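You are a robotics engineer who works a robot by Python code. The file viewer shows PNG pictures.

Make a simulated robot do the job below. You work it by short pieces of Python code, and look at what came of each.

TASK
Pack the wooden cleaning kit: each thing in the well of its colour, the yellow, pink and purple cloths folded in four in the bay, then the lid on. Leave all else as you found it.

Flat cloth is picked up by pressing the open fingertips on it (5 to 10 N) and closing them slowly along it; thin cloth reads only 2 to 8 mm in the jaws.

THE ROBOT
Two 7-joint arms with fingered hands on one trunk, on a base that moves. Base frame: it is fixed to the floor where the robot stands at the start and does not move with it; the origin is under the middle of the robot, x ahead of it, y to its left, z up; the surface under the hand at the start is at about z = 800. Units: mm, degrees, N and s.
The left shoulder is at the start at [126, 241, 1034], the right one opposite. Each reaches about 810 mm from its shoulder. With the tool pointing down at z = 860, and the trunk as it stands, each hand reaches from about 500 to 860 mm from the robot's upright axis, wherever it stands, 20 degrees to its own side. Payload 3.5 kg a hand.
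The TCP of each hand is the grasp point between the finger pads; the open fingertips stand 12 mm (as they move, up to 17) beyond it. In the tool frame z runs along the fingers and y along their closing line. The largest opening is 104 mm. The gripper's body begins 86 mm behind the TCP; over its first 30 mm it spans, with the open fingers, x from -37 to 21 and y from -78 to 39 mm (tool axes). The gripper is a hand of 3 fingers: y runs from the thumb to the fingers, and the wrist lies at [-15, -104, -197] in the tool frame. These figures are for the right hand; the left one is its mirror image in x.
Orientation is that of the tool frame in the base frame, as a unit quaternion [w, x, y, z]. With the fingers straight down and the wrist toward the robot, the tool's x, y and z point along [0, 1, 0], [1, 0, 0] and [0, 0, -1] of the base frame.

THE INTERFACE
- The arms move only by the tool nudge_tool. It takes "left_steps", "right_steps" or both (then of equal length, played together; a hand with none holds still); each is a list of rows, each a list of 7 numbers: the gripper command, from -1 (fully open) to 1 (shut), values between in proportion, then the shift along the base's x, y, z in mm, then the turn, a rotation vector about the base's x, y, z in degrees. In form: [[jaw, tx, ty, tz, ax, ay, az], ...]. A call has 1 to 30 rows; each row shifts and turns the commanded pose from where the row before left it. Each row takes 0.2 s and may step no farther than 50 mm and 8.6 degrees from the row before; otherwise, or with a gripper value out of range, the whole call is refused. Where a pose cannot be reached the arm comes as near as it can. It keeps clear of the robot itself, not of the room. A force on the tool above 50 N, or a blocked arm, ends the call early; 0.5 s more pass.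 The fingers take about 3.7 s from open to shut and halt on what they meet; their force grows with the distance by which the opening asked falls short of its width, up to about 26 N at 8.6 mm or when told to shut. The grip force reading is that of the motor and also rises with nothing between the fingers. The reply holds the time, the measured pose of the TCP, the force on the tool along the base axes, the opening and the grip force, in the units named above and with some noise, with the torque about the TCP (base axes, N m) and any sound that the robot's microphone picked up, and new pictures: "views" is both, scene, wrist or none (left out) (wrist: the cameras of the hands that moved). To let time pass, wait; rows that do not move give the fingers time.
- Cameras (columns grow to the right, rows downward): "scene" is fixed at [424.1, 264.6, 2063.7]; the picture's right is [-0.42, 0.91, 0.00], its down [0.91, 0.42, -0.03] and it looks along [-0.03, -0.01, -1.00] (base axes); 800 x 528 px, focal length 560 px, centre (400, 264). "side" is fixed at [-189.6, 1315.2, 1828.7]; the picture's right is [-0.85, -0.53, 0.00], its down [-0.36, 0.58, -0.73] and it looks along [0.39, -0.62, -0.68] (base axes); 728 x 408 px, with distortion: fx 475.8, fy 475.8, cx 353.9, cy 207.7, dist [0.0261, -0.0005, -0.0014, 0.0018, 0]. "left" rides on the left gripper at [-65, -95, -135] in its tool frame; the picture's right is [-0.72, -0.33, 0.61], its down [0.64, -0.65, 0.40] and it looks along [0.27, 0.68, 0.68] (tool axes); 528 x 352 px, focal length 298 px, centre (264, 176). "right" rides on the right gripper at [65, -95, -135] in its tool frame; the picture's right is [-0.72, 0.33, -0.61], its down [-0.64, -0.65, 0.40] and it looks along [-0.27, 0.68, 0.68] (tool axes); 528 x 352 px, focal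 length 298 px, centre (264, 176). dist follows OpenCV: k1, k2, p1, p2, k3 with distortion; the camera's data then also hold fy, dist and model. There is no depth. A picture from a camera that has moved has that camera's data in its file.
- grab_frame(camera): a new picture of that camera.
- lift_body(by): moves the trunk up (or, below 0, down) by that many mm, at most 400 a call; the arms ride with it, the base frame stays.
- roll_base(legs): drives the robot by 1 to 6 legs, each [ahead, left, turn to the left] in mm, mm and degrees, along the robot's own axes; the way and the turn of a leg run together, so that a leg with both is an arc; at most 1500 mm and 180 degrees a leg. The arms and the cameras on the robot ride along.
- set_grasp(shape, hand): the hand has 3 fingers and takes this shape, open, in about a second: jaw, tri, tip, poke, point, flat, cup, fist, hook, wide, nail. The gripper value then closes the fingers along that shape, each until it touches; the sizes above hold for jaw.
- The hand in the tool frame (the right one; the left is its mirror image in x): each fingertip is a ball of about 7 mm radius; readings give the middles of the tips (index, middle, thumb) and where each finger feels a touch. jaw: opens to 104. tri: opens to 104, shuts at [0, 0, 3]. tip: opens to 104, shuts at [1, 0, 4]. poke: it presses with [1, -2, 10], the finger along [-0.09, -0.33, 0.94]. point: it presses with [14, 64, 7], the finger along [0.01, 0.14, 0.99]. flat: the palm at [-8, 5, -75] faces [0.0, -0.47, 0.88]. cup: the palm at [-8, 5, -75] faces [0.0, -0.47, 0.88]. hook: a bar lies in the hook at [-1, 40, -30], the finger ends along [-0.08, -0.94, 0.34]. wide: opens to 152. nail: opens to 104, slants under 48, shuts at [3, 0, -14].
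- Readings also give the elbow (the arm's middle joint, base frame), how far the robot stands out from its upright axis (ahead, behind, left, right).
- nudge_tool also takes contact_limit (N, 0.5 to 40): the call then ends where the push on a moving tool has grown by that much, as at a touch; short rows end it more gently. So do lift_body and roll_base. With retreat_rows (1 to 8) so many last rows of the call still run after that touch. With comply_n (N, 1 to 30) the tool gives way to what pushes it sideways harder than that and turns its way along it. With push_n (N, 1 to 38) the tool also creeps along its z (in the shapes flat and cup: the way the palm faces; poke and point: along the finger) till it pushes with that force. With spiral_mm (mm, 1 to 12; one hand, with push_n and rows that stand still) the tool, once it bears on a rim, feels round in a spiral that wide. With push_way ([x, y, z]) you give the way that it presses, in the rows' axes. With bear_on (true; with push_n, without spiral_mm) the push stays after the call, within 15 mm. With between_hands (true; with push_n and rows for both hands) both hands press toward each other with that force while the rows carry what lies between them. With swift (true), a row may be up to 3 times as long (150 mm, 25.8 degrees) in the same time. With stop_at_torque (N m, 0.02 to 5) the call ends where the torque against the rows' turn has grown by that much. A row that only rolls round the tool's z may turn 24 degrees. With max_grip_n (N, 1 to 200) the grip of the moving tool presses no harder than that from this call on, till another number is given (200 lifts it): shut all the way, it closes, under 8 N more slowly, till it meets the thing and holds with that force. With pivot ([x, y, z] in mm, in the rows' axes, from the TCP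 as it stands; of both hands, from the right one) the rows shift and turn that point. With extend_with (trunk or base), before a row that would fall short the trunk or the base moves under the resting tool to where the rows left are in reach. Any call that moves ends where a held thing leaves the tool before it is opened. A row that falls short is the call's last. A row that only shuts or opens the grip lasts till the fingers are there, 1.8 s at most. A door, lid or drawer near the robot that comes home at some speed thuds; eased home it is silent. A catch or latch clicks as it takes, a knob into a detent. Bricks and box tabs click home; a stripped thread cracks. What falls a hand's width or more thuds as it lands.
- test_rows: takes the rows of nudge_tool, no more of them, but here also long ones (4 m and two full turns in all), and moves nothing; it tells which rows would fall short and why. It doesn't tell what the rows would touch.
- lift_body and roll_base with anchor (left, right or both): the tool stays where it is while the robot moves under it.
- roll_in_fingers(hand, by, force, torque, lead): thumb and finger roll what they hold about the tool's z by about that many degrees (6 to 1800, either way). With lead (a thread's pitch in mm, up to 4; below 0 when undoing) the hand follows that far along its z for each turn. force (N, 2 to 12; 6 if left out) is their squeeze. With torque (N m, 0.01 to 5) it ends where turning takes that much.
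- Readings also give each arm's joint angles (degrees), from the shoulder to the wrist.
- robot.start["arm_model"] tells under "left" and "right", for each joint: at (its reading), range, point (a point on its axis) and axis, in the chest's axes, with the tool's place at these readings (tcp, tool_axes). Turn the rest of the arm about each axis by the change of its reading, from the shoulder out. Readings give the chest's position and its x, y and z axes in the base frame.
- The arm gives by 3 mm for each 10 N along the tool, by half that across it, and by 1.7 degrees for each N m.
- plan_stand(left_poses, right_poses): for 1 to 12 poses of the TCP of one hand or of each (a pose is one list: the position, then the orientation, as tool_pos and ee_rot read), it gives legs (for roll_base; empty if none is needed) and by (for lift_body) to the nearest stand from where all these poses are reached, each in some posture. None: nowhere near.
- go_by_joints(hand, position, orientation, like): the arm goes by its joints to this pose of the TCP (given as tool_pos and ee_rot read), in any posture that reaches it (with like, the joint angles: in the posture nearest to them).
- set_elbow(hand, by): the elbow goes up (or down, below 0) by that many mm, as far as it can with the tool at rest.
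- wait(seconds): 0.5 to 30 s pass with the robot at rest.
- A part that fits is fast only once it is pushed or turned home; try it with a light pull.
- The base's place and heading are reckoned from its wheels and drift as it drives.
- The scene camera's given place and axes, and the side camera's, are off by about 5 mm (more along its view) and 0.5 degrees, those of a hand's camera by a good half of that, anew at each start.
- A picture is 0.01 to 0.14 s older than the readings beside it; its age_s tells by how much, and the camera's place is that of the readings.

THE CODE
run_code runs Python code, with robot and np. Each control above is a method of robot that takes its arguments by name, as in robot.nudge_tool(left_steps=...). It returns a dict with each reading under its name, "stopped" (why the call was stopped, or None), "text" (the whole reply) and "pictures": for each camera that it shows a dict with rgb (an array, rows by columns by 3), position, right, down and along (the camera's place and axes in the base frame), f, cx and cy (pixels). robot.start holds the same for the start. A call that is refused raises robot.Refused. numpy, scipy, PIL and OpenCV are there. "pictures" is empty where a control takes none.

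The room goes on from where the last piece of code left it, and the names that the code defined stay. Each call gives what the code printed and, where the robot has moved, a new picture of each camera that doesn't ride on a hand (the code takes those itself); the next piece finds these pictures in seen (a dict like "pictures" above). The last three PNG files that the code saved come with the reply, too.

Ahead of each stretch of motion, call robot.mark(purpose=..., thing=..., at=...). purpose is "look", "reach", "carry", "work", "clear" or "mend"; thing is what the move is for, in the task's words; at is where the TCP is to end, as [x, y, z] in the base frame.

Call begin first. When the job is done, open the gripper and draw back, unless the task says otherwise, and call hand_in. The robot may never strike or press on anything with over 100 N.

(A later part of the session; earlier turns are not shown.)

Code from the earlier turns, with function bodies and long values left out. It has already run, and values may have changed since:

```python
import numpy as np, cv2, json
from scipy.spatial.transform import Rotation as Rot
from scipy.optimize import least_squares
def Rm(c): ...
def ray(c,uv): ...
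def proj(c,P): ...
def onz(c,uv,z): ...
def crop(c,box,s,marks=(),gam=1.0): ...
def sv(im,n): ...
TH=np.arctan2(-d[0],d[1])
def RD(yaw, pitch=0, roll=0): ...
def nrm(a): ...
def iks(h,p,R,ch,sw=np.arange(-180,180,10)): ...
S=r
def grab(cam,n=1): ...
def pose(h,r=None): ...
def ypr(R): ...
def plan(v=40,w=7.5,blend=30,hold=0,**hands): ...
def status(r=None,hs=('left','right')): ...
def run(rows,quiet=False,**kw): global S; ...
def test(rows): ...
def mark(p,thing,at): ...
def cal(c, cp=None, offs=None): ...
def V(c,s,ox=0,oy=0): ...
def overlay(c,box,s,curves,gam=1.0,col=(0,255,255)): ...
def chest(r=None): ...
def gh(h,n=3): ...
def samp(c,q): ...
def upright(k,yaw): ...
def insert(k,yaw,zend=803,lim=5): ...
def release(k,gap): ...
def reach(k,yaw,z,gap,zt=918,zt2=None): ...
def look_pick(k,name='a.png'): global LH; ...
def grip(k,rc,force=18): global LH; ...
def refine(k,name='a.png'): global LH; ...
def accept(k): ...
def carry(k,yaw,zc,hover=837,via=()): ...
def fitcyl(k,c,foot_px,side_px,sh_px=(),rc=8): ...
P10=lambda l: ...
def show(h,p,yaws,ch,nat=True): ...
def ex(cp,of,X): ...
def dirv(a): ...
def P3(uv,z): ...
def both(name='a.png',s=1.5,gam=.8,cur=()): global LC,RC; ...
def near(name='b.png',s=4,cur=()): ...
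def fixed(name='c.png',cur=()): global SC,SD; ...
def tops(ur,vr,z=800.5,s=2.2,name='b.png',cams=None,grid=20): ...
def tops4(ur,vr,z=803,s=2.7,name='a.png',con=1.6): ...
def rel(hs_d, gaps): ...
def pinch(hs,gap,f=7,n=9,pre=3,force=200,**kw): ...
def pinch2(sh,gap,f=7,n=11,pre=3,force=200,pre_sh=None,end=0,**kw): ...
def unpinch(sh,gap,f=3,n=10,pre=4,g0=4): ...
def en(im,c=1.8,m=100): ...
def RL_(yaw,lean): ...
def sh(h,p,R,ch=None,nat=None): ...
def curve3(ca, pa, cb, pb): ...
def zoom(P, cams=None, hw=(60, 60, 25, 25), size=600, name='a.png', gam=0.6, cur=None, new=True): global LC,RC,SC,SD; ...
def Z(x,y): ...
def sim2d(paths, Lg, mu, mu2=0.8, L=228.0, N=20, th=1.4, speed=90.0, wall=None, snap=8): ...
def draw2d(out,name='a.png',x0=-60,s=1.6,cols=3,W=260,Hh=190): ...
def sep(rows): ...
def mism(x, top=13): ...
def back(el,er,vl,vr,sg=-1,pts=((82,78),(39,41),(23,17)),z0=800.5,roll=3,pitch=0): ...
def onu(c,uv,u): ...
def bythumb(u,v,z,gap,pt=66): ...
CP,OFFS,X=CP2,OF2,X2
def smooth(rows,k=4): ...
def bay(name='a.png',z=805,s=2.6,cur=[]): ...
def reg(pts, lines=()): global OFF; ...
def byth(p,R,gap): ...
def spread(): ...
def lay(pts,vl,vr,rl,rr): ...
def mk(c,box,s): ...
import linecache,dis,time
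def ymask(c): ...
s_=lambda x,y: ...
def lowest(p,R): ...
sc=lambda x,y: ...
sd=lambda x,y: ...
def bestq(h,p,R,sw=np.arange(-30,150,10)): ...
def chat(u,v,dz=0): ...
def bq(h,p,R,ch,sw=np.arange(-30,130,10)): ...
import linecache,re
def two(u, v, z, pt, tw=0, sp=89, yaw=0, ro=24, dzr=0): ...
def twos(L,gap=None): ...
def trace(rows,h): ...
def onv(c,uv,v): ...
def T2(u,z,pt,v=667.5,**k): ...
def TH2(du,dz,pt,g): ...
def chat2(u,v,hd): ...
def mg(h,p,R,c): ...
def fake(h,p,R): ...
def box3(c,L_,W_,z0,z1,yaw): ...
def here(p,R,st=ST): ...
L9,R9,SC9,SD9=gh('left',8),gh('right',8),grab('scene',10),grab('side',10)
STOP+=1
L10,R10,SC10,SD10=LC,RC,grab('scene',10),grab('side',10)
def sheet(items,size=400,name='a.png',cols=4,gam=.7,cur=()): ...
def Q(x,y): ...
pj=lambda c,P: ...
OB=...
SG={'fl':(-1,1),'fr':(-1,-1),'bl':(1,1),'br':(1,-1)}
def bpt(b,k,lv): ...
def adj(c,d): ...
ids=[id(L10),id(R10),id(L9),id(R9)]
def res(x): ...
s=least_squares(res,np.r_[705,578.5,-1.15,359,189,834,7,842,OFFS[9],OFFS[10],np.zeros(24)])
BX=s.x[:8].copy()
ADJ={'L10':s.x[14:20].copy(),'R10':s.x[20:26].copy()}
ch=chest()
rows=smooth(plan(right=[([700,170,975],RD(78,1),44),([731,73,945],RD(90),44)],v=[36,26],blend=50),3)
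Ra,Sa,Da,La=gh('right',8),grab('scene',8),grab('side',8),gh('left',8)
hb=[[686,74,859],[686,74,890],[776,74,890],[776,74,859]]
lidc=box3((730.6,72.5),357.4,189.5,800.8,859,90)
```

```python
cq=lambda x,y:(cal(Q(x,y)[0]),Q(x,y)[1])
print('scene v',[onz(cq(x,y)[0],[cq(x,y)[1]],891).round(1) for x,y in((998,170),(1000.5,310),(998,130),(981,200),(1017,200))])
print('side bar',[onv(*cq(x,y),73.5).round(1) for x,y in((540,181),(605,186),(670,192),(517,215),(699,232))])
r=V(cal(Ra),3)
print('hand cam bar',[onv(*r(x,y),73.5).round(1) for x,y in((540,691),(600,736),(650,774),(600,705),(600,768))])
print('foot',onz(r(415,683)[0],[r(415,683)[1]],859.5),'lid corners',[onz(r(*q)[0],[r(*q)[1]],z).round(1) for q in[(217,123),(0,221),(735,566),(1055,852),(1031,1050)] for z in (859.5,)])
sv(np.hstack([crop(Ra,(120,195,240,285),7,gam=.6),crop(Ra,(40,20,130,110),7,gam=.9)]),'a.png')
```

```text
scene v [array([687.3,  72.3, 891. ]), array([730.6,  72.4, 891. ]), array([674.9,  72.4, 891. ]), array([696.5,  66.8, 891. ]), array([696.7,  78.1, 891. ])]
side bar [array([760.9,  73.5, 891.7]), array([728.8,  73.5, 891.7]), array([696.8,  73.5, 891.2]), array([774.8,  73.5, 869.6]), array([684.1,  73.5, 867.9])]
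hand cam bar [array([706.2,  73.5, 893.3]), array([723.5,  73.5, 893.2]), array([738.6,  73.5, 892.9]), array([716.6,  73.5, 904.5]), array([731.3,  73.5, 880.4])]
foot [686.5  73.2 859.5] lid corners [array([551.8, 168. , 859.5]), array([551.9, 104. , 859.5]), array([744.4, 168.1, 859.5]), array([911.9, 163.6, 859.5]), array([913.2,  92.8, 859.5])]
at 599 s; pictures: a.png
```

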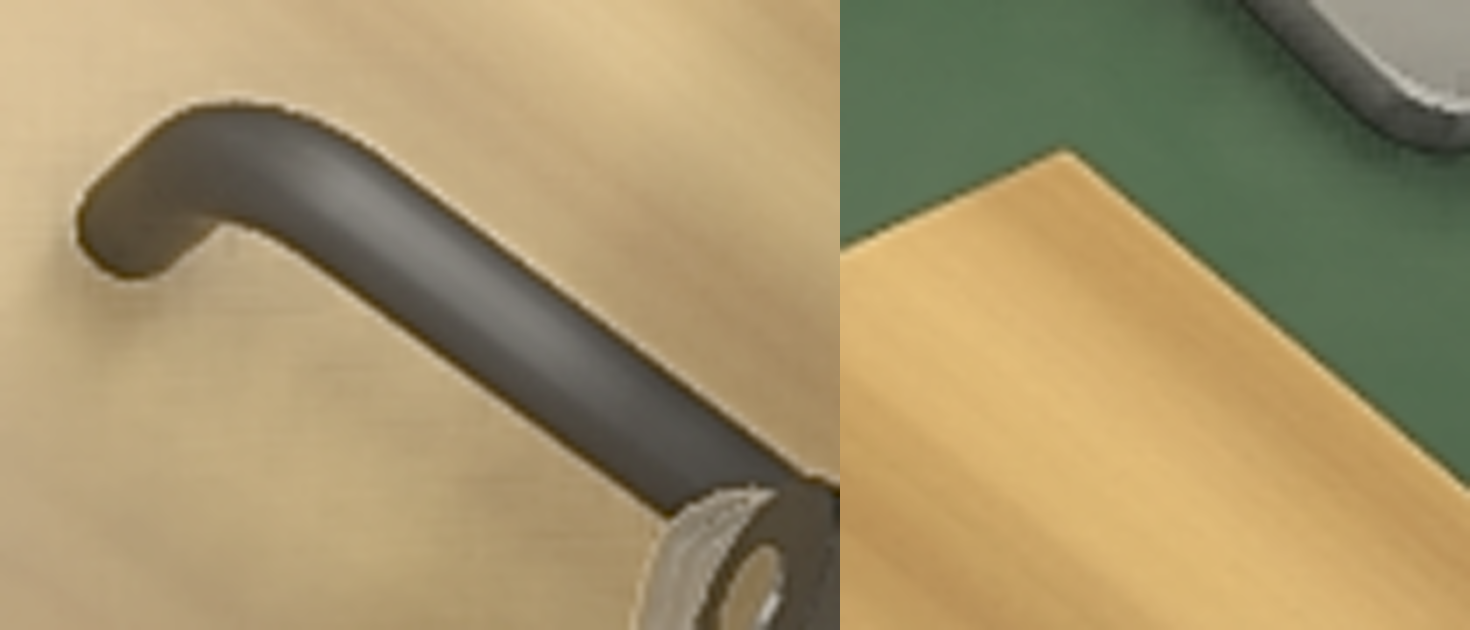

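```python
G=np.array([730.8,73.2,892.0])
rows=plan(right=[(G+[0,0,22],RD(90),32),(G,RD(90),24)],v=[14,9],blend=5)
rows['right_steps']+=[[1.,0,0,0,0,0,0]]*2
mark('reach','lid handle',G);run(rows,max_grip_n=200)
print(S['right_fingertips'],[l for l in S['text'].split('\n') if 'touch' in l or 'torque' in l])
Rb=gh('right',8);Db=grab('side',8)
sv(np.hstack([overlay(Rb,(0,0,528,352),2,lidc,gam=.7),crop(Rb,(190,180,320,321),5,gam=.6)[:704]]),'a.png')
```

```text
right [730.4  73.6 891.6] ypr [90.3 -0.1 -0.3] gap 8.3 grip 26.2 F [ 0.4  0.6 -0.5] q [73, 77, -105, 48, 153, -67, -111] el [ 499.    2. 1220.]
  t 602.2 stopped: None ['left_mean force: [1.23, -0.36, 1.25]', 'right_mean force: [-0.42, 0.8, 0.26]', 'right_touch: [[5.4, 7.6, 2.0], [-11.0, 6.7, 1.8], [0.5, -4.5, 1.0]]', "right joints allow a turn about the tool's z of: [50.0, -20.0]"]
[[4.8, 11.4, 4.0], [-11.6, 11.8, 3.0], [0.0, -8.4, 1.9]] ['left_torque: [0.02, 0.23, 0.03]', 'right_torque: [-0.11, 0.0, 0.01]', 'right_touch: [[5.4, 7.6, 2.0], [-11.0, 6.7, 1.8], [0.5, -4.5, 1.0]]']
at 602 s; pictures: scene, side, a.png
```

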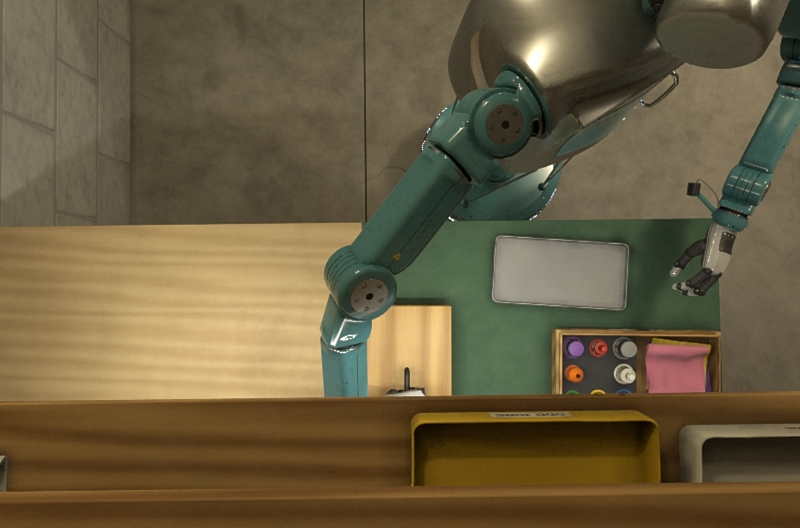

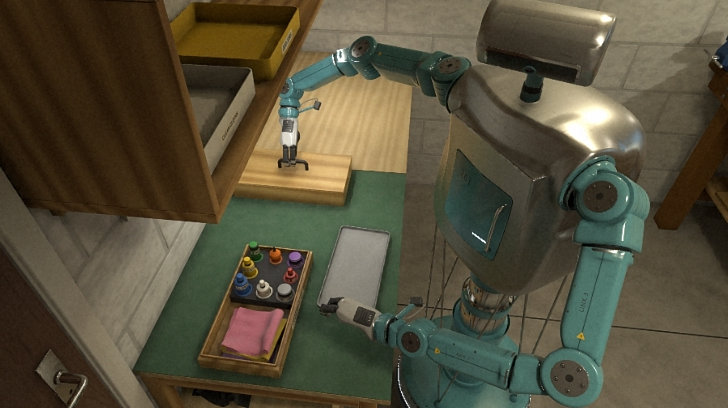

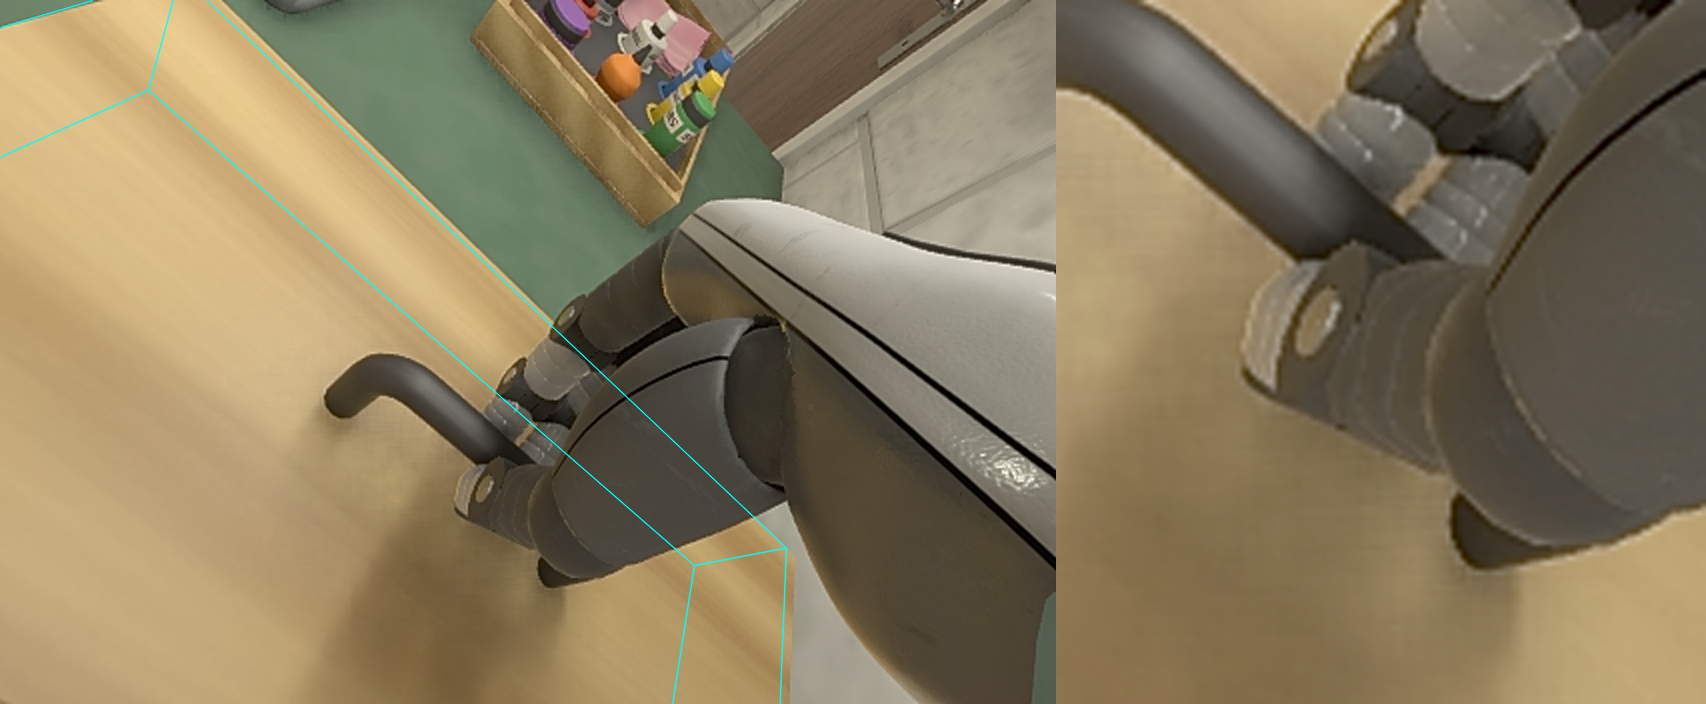

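```python
F0=np.array(S['right_mean force']);pG,RG=pose('right')
rows=smooth(plan(right=[([730.6,73.6,965],RD(90)),([722,135,1002],RD(74)),([707,380,1004],RD(15)),([704,577.5,1000],RD(-1.3)),([704,578,990],RD(-1.3))],v=[18,26,30,26,10],w=5.5,blend=40,hold=2),4)
t=test(rows);print(len(rows['right_steps']),t)
tr_=trace(rows,'right');cs=np.array([[p+R@[a*180,b*95,91] for a in(-1,1) for b in(-1,1)] for p,R in tr_])
print('max u',cs[...,0].max().round(),'low z near box',min(c[:,2].min() for c in cs if c[:,1].max()>385).round(),'to left hand',np.linalg.norm(cs[...,:2]-pose('left')[0][:2],axis=2).min().round())
if 'short' not in t:
    mark('carry','lid',[704,578,990]);run(rows)
    print(S['right_mean force'],F0,S['right_touch'],S['right_torque'])
    time.sleep(1)
    Lc,Rc,Sc,Dc=gh('left',8),gh('right',8),grab('scene',8),grab('side',8)
    p=pose('right')[0];cur=box3((705,579.4),359,189.5,p[2]-90.8,p[2]-31,-1.3)
    sv(overlay(Lc,(0,0,528,352),3,cur,gam=.7),'a.png');sv(overlay(Rc,(0,0,528,352),2,cur,gam=.7),'b.png')
```

```text
33 every row is in reach
right fingertips at the last pose, as now bent (base frame): [[374.0, 838.0, 987.0], [382.0, 824.0, 987.0], [359.0, 825.0, 989.0]]
max u 923.0 low z near box 899.0 to left hand 86.0
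right [703.6 577.7 989.7] ypr [-1.4  0.   0.4] gap 7.6 grip 26.0 F [ 0.   0.2 -3.1] q [86, 20, -90, 75, 45, -85, 92] el [ 557.  289. 1216.]
  t 610.0 stopped: None ['left_mean force: [1.32, -0.03, 1.78]', 'right_mean force: [0.08, 0.18, -3.2]', 'right_touch: [[5.3, 8.1, 1.7], [-12.2, 7.7, 1.7], [-1.0, -3.9, 1.3]]', "right joints allow a turn about the tool's z of: [50.0, -120.0]"]
[0.08, 0.18, -3.2] [-0.4  0.8  0.3] [[5.3, 8.1, 1.7], [-12.2, 7.7, 1.7], [-1.0, -3.9, 1.3]] [-0.05, 0.03, -0.02]
at 610 s; pictures: scene, side, a.png, b.png
```

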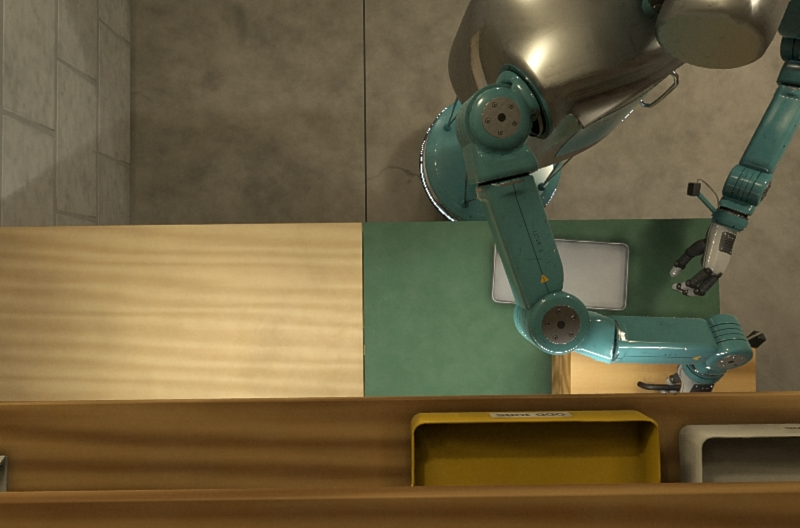

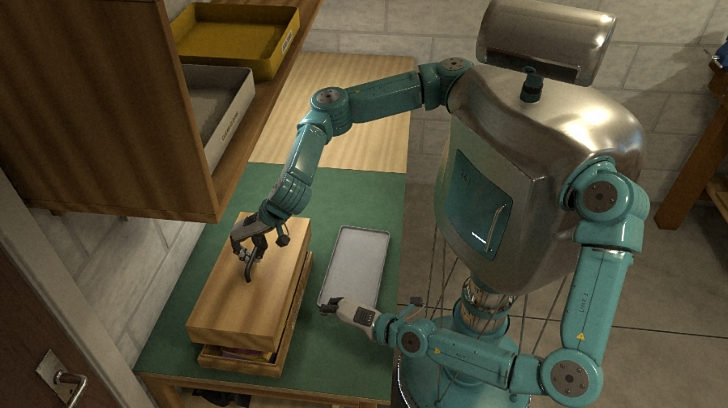

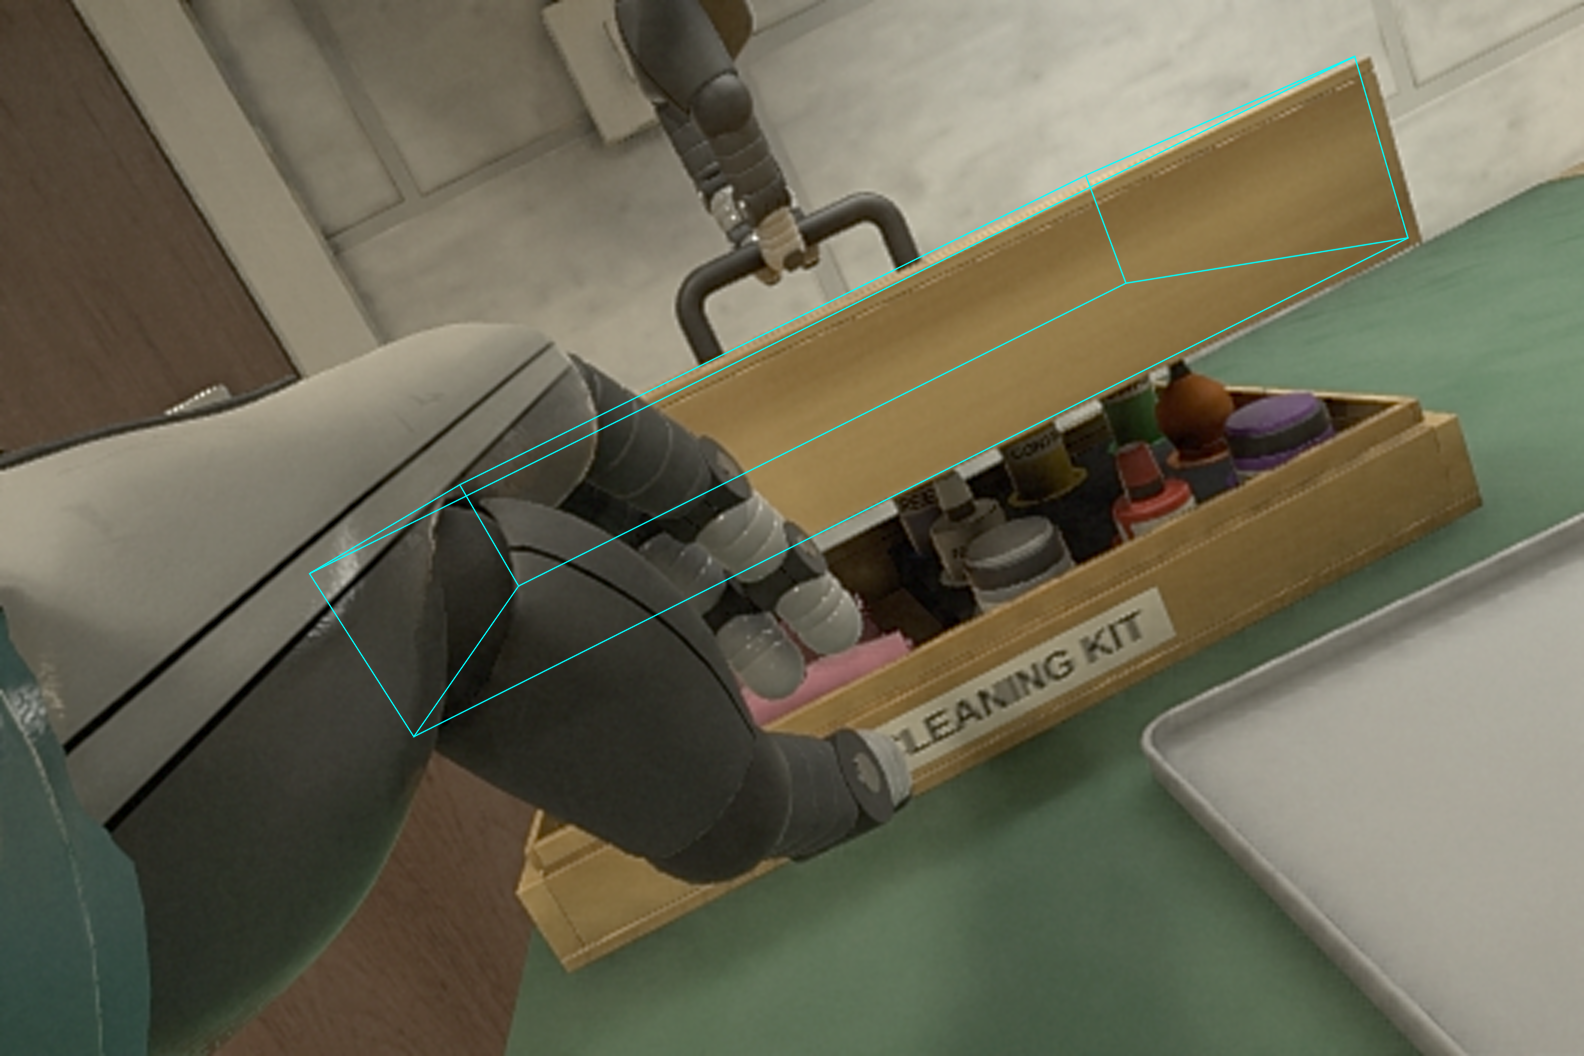

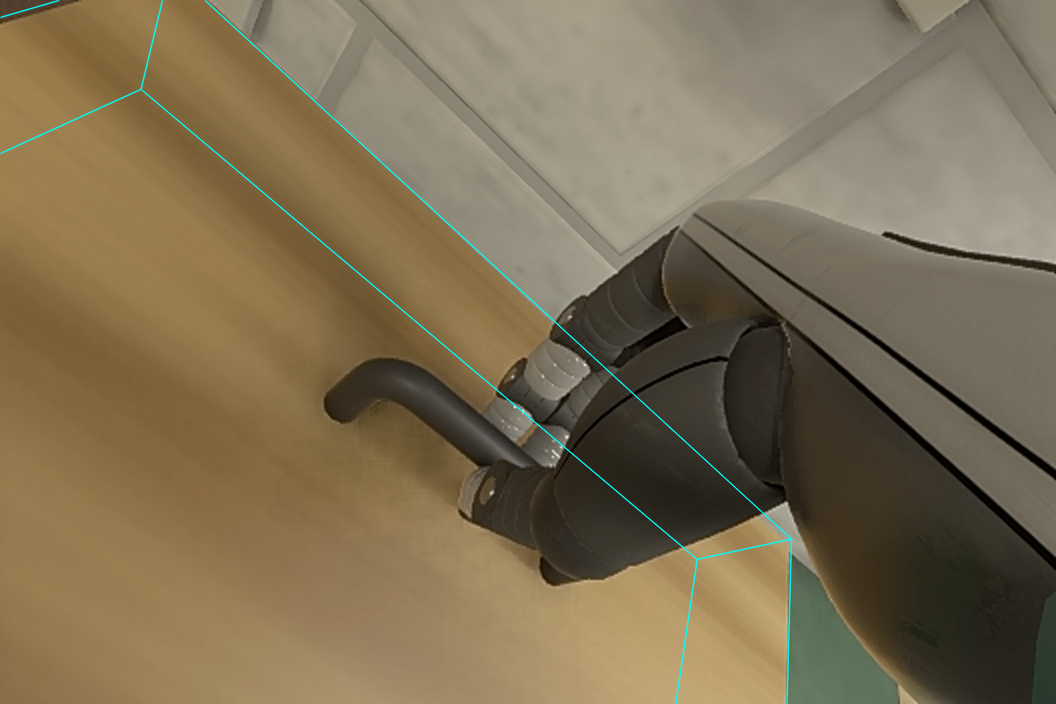

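```python
zb,zt=898.9,958.7
sheet([(Lc,(457,22),20),(Lc,(472,80),20),(Lc,(285,175),20),(Lc,(235,125),20),
(Dc,pj(Dc,[614,757,930]),18),(Dc,pj(Dc,[803,753,930]),18),(Dc,pj(Dc,[606,400,945]),18),(Dc,pj(Dc,[795,396,950]),18),
(Sc,pj(Sc,[606,400,930]),20),(Sc,pj(Sc,[670,400,930]),20),(Sc,pj(Sc,[660,757,958]),20),(Rc,(395,290),40)])
```

```text
at 610 s; pictures: a.png
```

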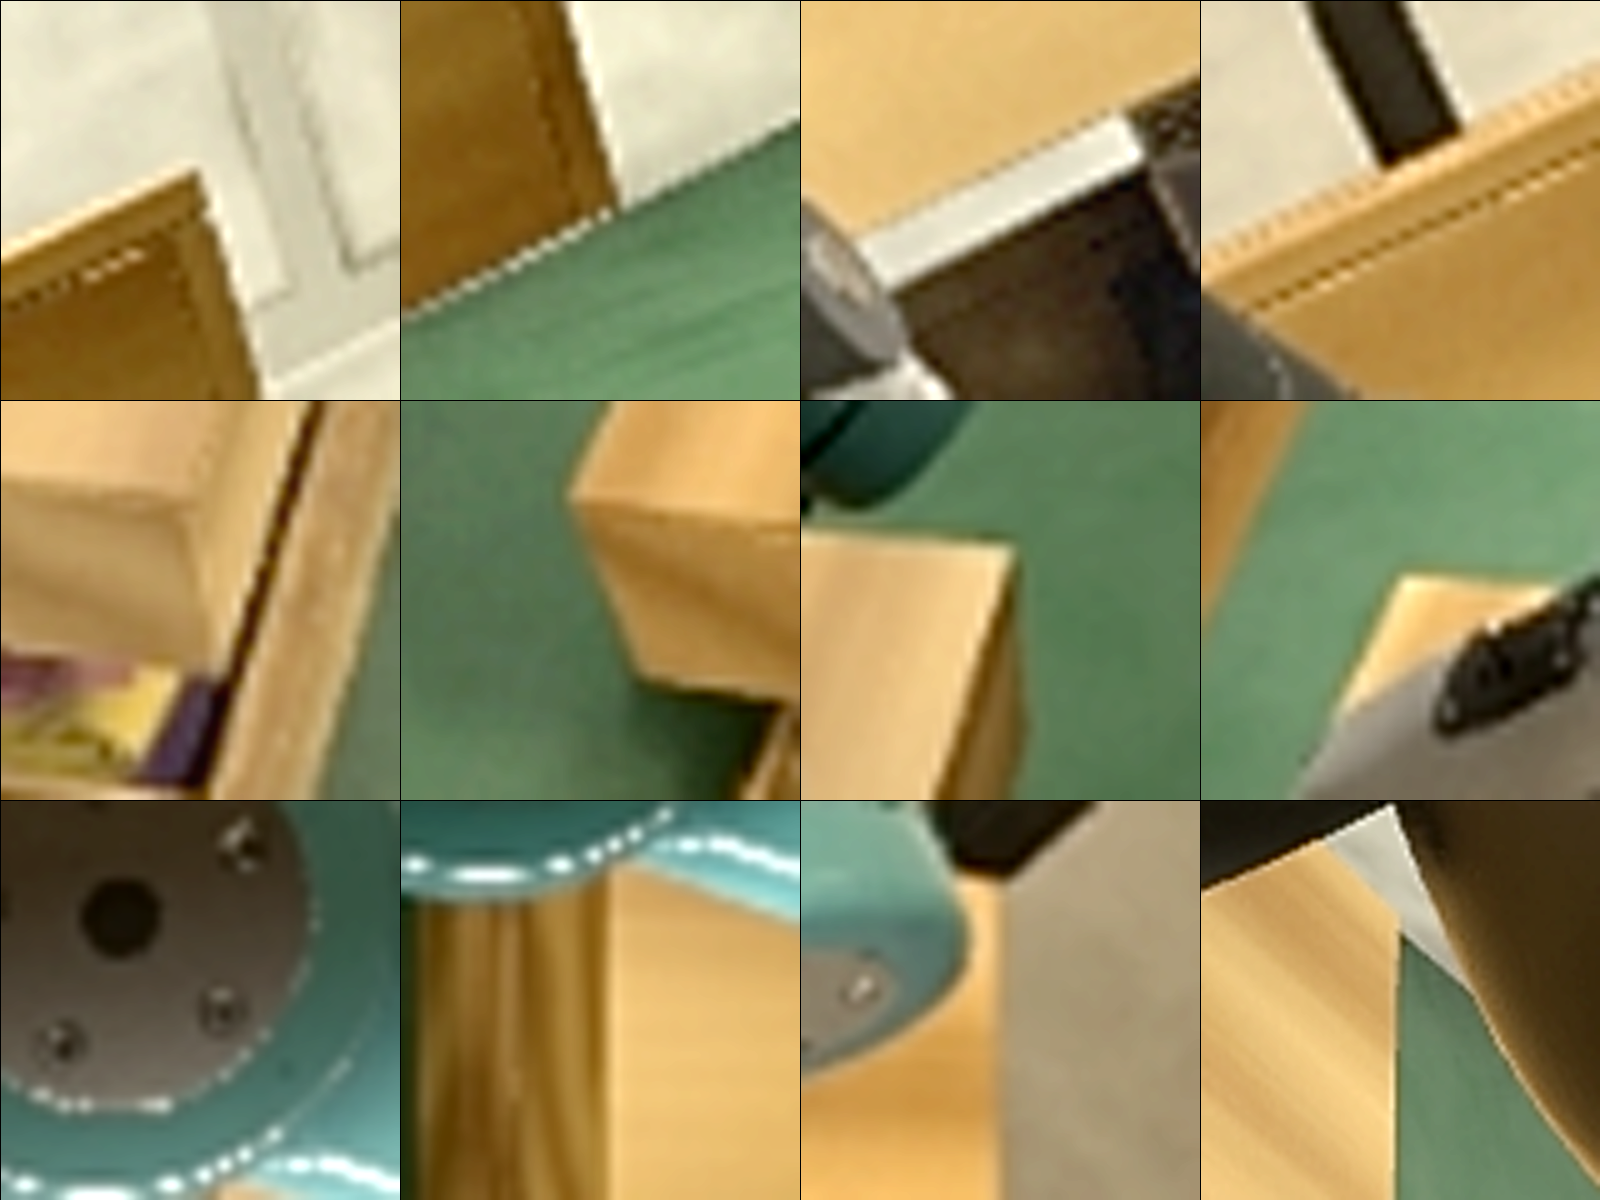

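```python
def lpt(x,k,lv):
    R=Rot.from_euler('ZYX',x[3:6],degrees=True).as_matrix();return x[:3]+R@[SG[k][0]*x[7]/2,SG[k][1]*x[6]/2,x[8] if lv=='t' else 0]
def camf(c):
    cc=cal(c);return adj(cc,ADJ['L10']) if c['name']=='left' else cc
def lidfit(pts,lines,x0,dims=(357.4,189.5,59.5),sd=(3,3,3)):
    def res(x):
        r=[];cs={}
        def g(c):
            if id(c) not in cs: cs[id(c)]=adj(camf(c),x[9:15]) if c['name']=='right' else camf(c)
            return cs[id(c)]
        for (c,uv),k,lv in pts: r+=list((proj(g(c),lpt(x,k,lv))-uv)/.4)
        for (c,uv),a,b in lines:
            cc=g(c);n=nrm(np.cross(lpt(x,*a)-cc['position'],lpt(x,*b)-cc['position']));r.append(ray(cc,uv)@n*cc['f']/.4)
        return np.r_[r,(x[6:9]-dims)/sd,x[9:15]/[.7,.7,.7,.15,.15,.15]]
    s=least_squares(res,np.r_[x0,dims,np.zeros(6)]);print('pos',s.x[:3].round(2),'ypr',['%.2f'%a for a in s.x[3:6]],'dims',s.x[6:9],'sd',['%.2f'%a for a in np.sqrt(np.diag(np.linalg.inv(s.jac.T@s.jac)))[:9]]);print((s.fun*.4).round(1).tolist())
    for k in SG: print(k,(lpt(s.x,k,'b')-bpt(BX,k,'e')).round(1),end='  ')
    print();return s.x
r2=V(Rc,2)
pts=[(Q(199,171),'fr','t'),(Q(621,203),'fr','b'),(Q(188,512),'fl','t'),(Q(221,680),'fl','b'),(Q(567,497),'bl','t'),(Q(638,680),'bl','b'),(Q(1018,546),'fr','t'),(Q(1031,730),'fr','b'),(Q(1404,575),'br','t'),(Q(1399,917),'br','t')]
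FB=(('fl','b'),('fr','b'));BT=(('bl','t'),('br','t'));RT=(('fr','t'),('br','t'));LT=(('fl','t'),('bl','t'))
lines=[(Q(870,232),*FB),(Q(1110,112),*FB),(Q(1220,238),*BT),(Q(1580,66),*BT),(Q(611,1000),*RT),(Q(612,1180),*RT),(Q(1003,950),*LT),(Q(1002,1180),*LT),(Q(1394,1190),*RT),(r2(212,2),*BT),(r2(553,317),*BT),(r2(2,22),*LT),(r2(72,1),*LT)]
LD=lidfit(pts,lines,[705,579,899,-1.3,0,0]);print(pose('right')[0],ypr(pose('right')[1]))
```

```text
Traceback (most recent call last):
  File "code274", line 9, in g
    if id(c) not in cs: cs[id(c)]=adj(camf(c),x[9:15]) if c['name']=='right' else camf(c)
                                                                                  ~~~~^^^
  File "code274", line 4, in camf
    cc=cal(c);return adj(cc,ADJ['L10']) if c['name']=='left' else cc
  File "code14", line 11, in cal
    o['position']=(toT(o['position'])-[f[0],f[1],0])@Rz
                   ~~~^^^^^^^^^^^^^^^
  File "code5", line 39, in toT
    def toT(P): return np.array(P,float)@RT
                       ~~~~~~~~~~~~~~~~~^~~
numpy._core._exceptions._UFuncNoLoopError: ufunc 'matmul' did not contain a loop with signature matching types (dtype('float64'), dtype('<U2')) -> None
at 610 s; pictures: none, as the robot has not moved
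```

```python
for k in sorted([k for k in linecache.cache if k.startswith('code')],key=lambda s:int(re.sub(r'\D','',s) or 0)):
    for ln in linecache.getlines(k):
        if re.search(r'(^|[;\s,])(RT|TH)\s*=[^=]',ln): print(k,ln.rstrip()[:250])
import types
used=set()
for n,f in list(globals().items()):
    if isinstance(f,types.FunctionType) and f.__code__.co_filename.startswith('code') and int(re.sub(r'\D','',f.__code__.co_filename))<247:
        st=[f.__code__]
        while st:
            c_=st.pop();used|={(x,n) for x in c_.co_names};st+=[x for x in c_.co_consts if isinstance(x,types.CodeType)]
mine={'Q','G','BT','FB','LT','RT','SG','ST','LV','RV','OB','PAN','mask','dist','s','r','l','m','cs','cur','L','two','twos','trace','T2','TH2','here','fake','box3','mg','adj','res','sheet','pj','cq','bb','ch','pts','lines','ids','best','hb','BX','LD','F0','onv','x','y','th','t','p','zb','zt','tl','tr','cl','cr','dc','pl','pr'}
print(sorted((a,b) for a,b in used if a in mine))
```

```text
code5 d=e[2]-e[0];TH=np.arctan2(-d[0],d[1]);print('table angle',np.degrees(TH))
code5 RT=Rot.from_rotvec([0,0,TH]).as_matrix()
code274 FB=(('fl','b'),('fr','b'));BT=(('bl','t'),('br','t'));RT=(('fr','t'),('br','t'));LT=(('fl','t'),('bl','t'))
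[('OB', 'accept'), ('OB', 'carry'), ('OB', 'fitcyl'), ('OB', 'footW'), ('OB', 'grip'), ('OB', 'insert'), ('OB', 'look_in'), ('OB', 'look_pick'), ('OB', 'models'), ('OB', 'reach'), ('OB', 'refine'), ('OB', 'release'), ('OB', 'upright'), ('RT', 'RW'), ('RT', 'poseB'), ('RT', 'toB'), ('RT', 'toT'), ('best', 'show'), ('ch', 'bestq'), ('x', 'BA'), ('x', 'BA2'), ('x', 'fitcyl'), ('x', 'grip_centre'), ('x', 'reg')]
at 610 s; pictures: none, as the robot has not moved
```

```python
RT=Rot.from_rotvec([0,0,TH]).as_matrix();status()
eR=(('fr','t'),('br','t'))
lines=[(Q(870,232),*FB),(Q(1110,112),*FB),(Q(1220,238),*BT),(Q(1580,66),*BT),(Q(611,1000),*eR),(Q(612,1180),*eR),(Q(1003,950),*LT),(Q(1002,1180),*LT),(Q(1394,1190),*eR),(r2(212,2),*BT),(r2(553,317),*BT),(r2(2,22),*LT),(r2(72,1),*LT)]
LD=lidfit(pts,lines,[705,579,899,-1.3,0,0]);print(pose('right')[0],ypr(pose('right')[1]))
```

```text
left [500.7 640.1 897.1] ypr [ -2.4  33.8 -22.3] gap 21.2 grip 0.1 F [ 1.2 -0.5  1.8] q [42, 37, -72, 96, 13, -5, 54] el [  65.  825. 1062.]
right [703.6 577.7 989.7] ypr [-1.4  0.   0.4] gap 7.6 grip 26.0 F [ 0.   0.2 -3.1] q [86, 20, -90, 75, 45, -85, 92] el [ 557.  289. 1216.]
  t 610.0 stopped: None ['left_mean force: [1.32, -0.03, 1.78]', 'right_mean force: [0.08, 0.18, -3.2]', 'right_touch: [[5.3, 8.1, 1.7], [-12.2, 7.7, 1.7], [-1.0, -3.9, 1.3]]', "right joints allow a turn about the tool's z of: [50.0, -120.0]"]
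pos [704.6 574.9 898.9] ypr ['-1.23', '-0.10', '0.86'] dims [359.4 189.2  60.3] sd ['0.35', '0.29', '0.33', '0.10', '0.16', '0.09', '0.50', '0.58', '0.40']
[0.6, -0.2, 0.1, -0.2, -0.2, -0.5, -0.1, 0.2, 0.1, 0.4, 0.1, -0.2, -0.8, 1.0, -0.7, 0.7, -0.2, 0.1, 0.7, -0.7, 0.2, -0.2, -0.0, -0.1, 0.4, 0.4, 0.0, 0.3, -0.1, 0.7, -1.5, -0.1, -0.1, 0.3, -0.0, 0.1, 0.1, -0.4, 0.0, -0.6, -0.1, -0.1]
fl [-0.7 -3.7 65.6]  fr [-0.1 -5.7 60.3]  bl [-0.9 -3.4 66. ]  br [-0.3 -5.3 60.6]  
[703.6 577.7 989.7] [-1.4  0.   0.4]
at 610 s; pictures: none, as the robot has not moved
```

```python
def lid_goal(LD,zbot):
    p,R=pose('right');Rl=Rot.from_euler('ZYX',LD[3:6],degrees=True).as_matrix();D=Rot.from_euler('z',BX[2],degrees=True).as_matrix()@Rl.T
    return np.array([BX[0],BX[1],zbot])+D@(p-LD[:3]),D@R
pg,Rg=lid_goal(LD,850);print(pg,ypr(Rg))
rows=plan(right=[(pg+[0,0,32],Rg),(pg,Rg)],v=[6,7],blend=6,hold=2)
mark('carry','lid',pg);run(rows);print(S['right_mean force'],S['right_torque'])
time.sleep(.6)
Lc,Rc,Sc,Dc=gh('left',8),gh('right',8),grab('scene',8),grab('side',8)
sheet([(Lc,pj(Lc,[606,401,860]),32),(Lc,pj(Lc,[614,759,845]),20),(Lc,pj(Lc,[606,401,842]),14),(Lc,pj(Lc,[795,398,910]),25),
(Dc,pj(Dc,[614,757,870]),22),(Dc,pj(Dc,[803,753,870]),22),(Dc,pj(Dc,[606,400,885]),18),(Dc,pj(Dc,[795,396,905]),18),
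(Sc,pj(Sc,[606,400,880]),20),(Sc,pj(Sc,[690,400,870]),20),(Sc,pj(Sc,[680,757,910]),20),(Rc,(395,290),40)])
```

```text
[704.3 583.6 940.8] [-1.5 -0.1 -0.4]
right [705.1 583.3 940.5] ypr [-1.5 -0.1 -0.7] gap 7.9 grip 25.9 F [-0.1  0.2 -3.7] q [82, 16, -93, 68, 43, -80, 93] el [ 547.  304. 1195.]
  t 612.3 stopped: None ['left_mean force: [1.36, 0.05, 1.68]', 'right_mean force: [-0.04, 0.3, -3.74]', 'right_touch: [[5.4, 7.2, 2.8], [-10.4, 7.8, 2.2], [-0.1, -4.4, 1.3]]', "right joints allow a turn about the tool's z of: [40.0, -110.0]"]
[-0.04, 0.3, -3.74] [0.01, -0.03, -0.03]
at 612 s; pictures: scene, side, a.png
```

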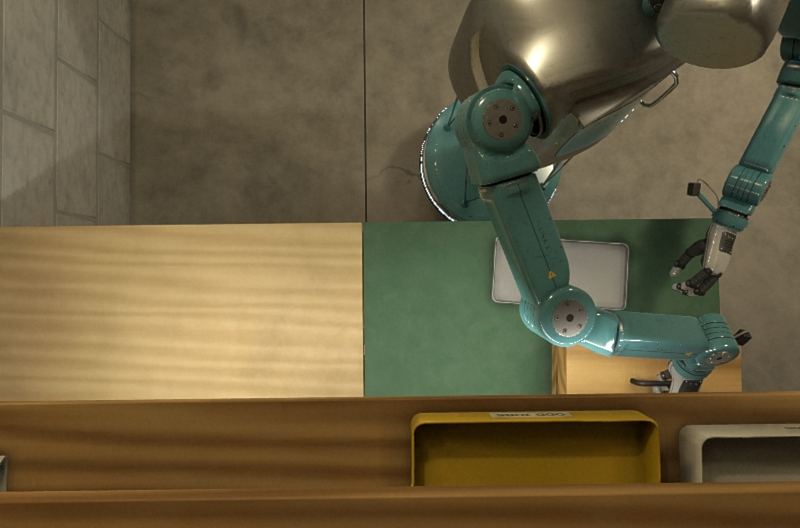

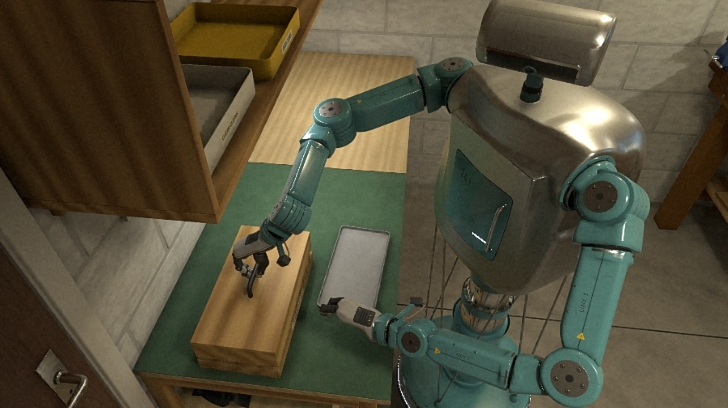

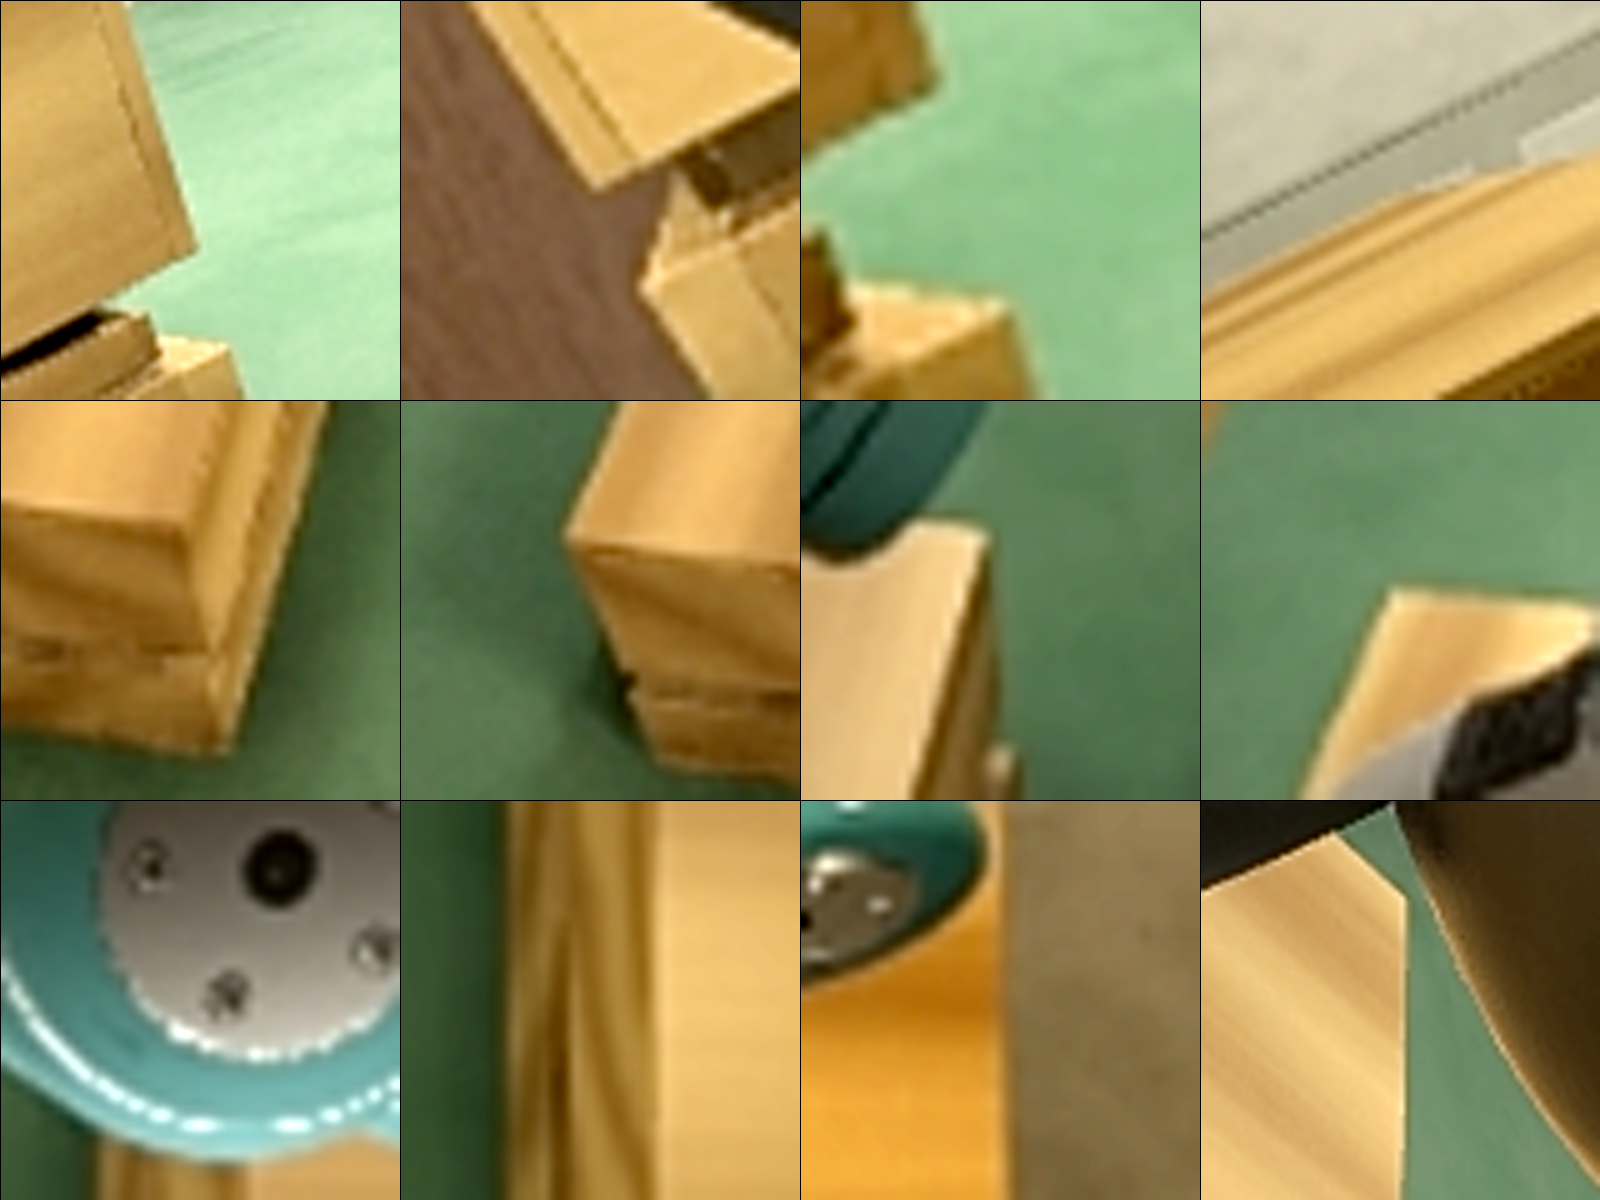

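```python
pts=[(Q(199,250),'fr','b'),(Q(942,85),'fr','b'),(Q(597,192),'fl','b'),(Q(184,530),'fl','t'),(Q(566,543),'bl','t'),(Q(990,531),'fr','t'),(Q(1392,590),'br','t'),(Q(1406,899),'br','t')]
lines=[(Q(108,2),('fr','b'),('fr','t')),(Q(468,2),('fl','b'),('fl','t')),(Q(657,850),*eR),(Q(660,1180),*eR),(Q(1004,1000),*LT),(Q(1004,1180),*LT),(Q(1400,1190),*eR),(Q(1210,288),*BT),(Q(1590,150),*eR)]
print('box check',[(proj(camf(Lc),bpt(BX,k,'e'))-Q(*q)[1]).round(2) for k,q in(('fl',(641,285)),('fr',(229,343)),('fr',(1009,302)))])
LD=lidfit(pts,lines,[705,579,850,-1.3,0,0],dims=(359,189.3,60.3),sd=(.7,.6,.4));print(pose('right')[0],ypr(pose('right')[1]))
cur=[[lpt(LD,k,lv) for k in('fl','fr','br','bl','fl')] for lv in'bt']+[[lpt(LD,k,'b'),lpt(LD,k,'t')] for k in SG]
sv(np.hstack([overlay(Lc,(290,30,520,200),4,cur,gam=.7),overlay(Rc,(0,0,170,170),4,cur,gam=.7)]),'a.png')
```

```text
box check [array([-0.2, -0.3]), array([-0.2,  0. ]), array([-0.2, -0.2])]
pos [706.6 578.3 849.3] ypr ['-0.68', '-0.36', '-0.79'] dims [358.8 189.   60.3] sd ['0.39', '0.19', '0.36', '0.13', '0.21', '0.09', '0.45', '0.46', '0.35']
[-0.1, -0.1, -0.2, -0.1, 0.1, 0.1, -0.1, 0.1, -0.1, -0.2, -0.9, 0.4, -0.4, -0.0, 0.2, 0.1, -1.5, -0.2, 0.5, 0.7, 0.3, 0.6, -0.0, -0.3, 0.6, -0.1, -0.2, 0.0, -0.1, -0.2, 0.3, -0.4, -0.1, -0.2]
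fl [-0.3 -1.5 10.5]  fr [ 3.7 -2.9 15.5]  bl [-0.8  0.7 11.7]  br [ 3.3 -0.7 16.7]  
[705.1 583.3 940.5] [-1.5 -0.1 -0.7]
at 612 s; pictures: a.png
```

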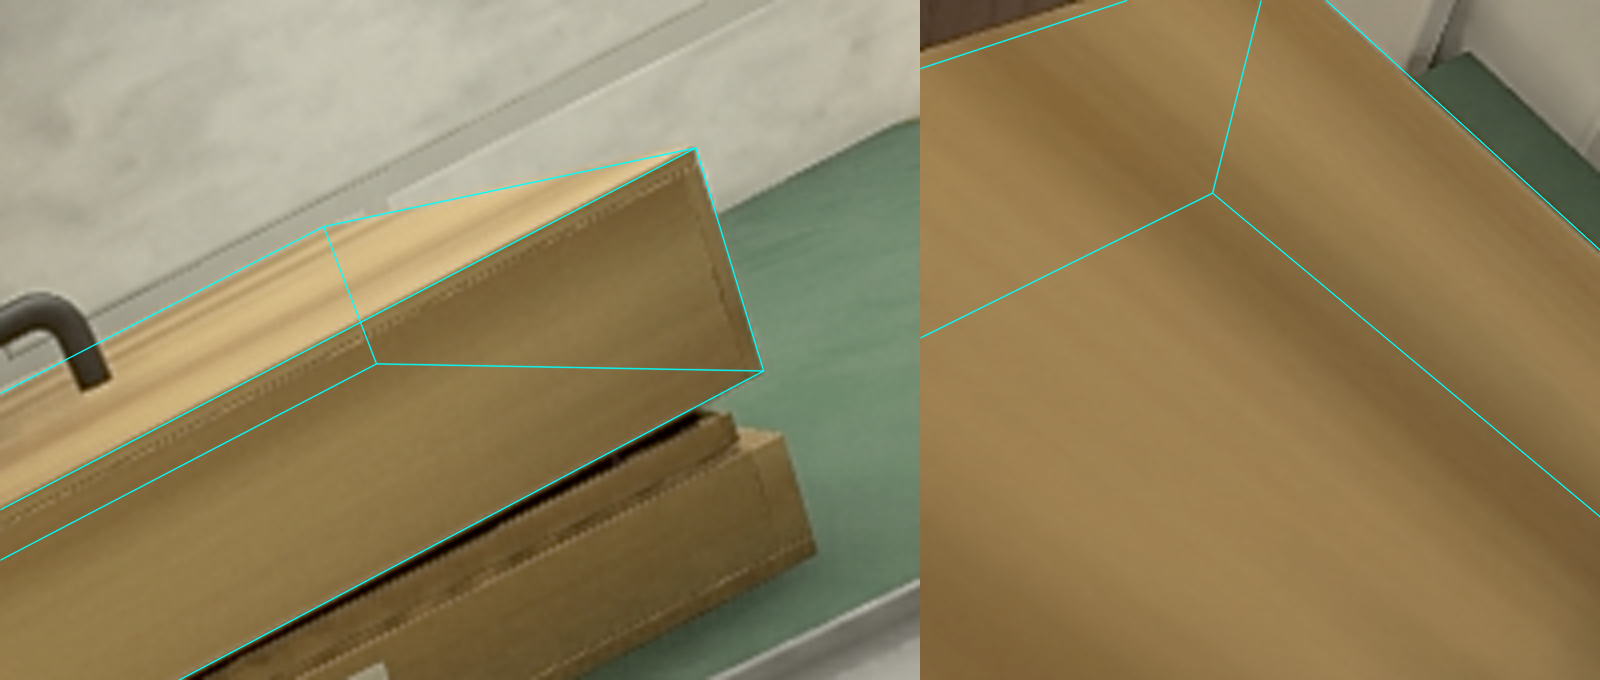

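```python
Ld,Rd=gh('left',8),gh('right',8);time.sleep(.4);Le,Re=gh('left',8),gh('right',8)
def shift(a,b,box):
    g=lambda c:cv2.cvtColor(c['rgb'],cv2.COLOR_RGB2GRAY).astype(np.float32)[box[1]:box[3],box[0]:box[2]]
    w=np.eye(2,3,dtype=np.float32);return cv2.findTransformECC(g(a),g(b),w,cv2.MOTION_TRANSLATION)[1][:,2].round(2).tolist()
for a,b in((Lc,Ld),(Lc,Le)): print('L',shift(a,b,(470,112,490,128)),shift(a,b,(155,272,172,290)))
for a,b in((Rc,Rd),(Rc,Re)): print('R',shift(a,b,(388,262,400,276)),shift(a,b,(155,170,215,215)))
for c in(Rc,Rd,Re): cc=cal(c);print(cc['position'].round(2),np.degrees(Rot.from_matrix(Rm(cc).T@Rm(cal(Rc))).as_rotvec()).round(2).tolist())
sheet([(Re,(20,12),20),(Re,(115,12),20),(Re,(265,150),20),(Re,(395,290),40),(Le,(463,67),20),(Le,(480,125),20),(Le,(168,285),20),(Le,(330,205),20)])
```

```text
L [-0.019999999552965164, -0.029999999329447746] [-0.019999999552965164, -0.07000000029802322]
L [0.019999999552965164, -0.05000000074505806] [-0.029999999329447746, -0.03999999910593033]
R [-0.009999999776482582, -0.009999999776482582] [0.009999999776482582, -0.0]
R [0.0, 0.0] [0.0, -0.0]
[ 613.6  648.8 1071.8] [0.0, 0.0, 0.0]
[ 613.6  648.8 1071.8] [0.0, 0.0, 0.0]
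[ 613.6  648.8 1071.8] [0.0, 0.0, 0.0]
at 612 s; pictures: a.png
```

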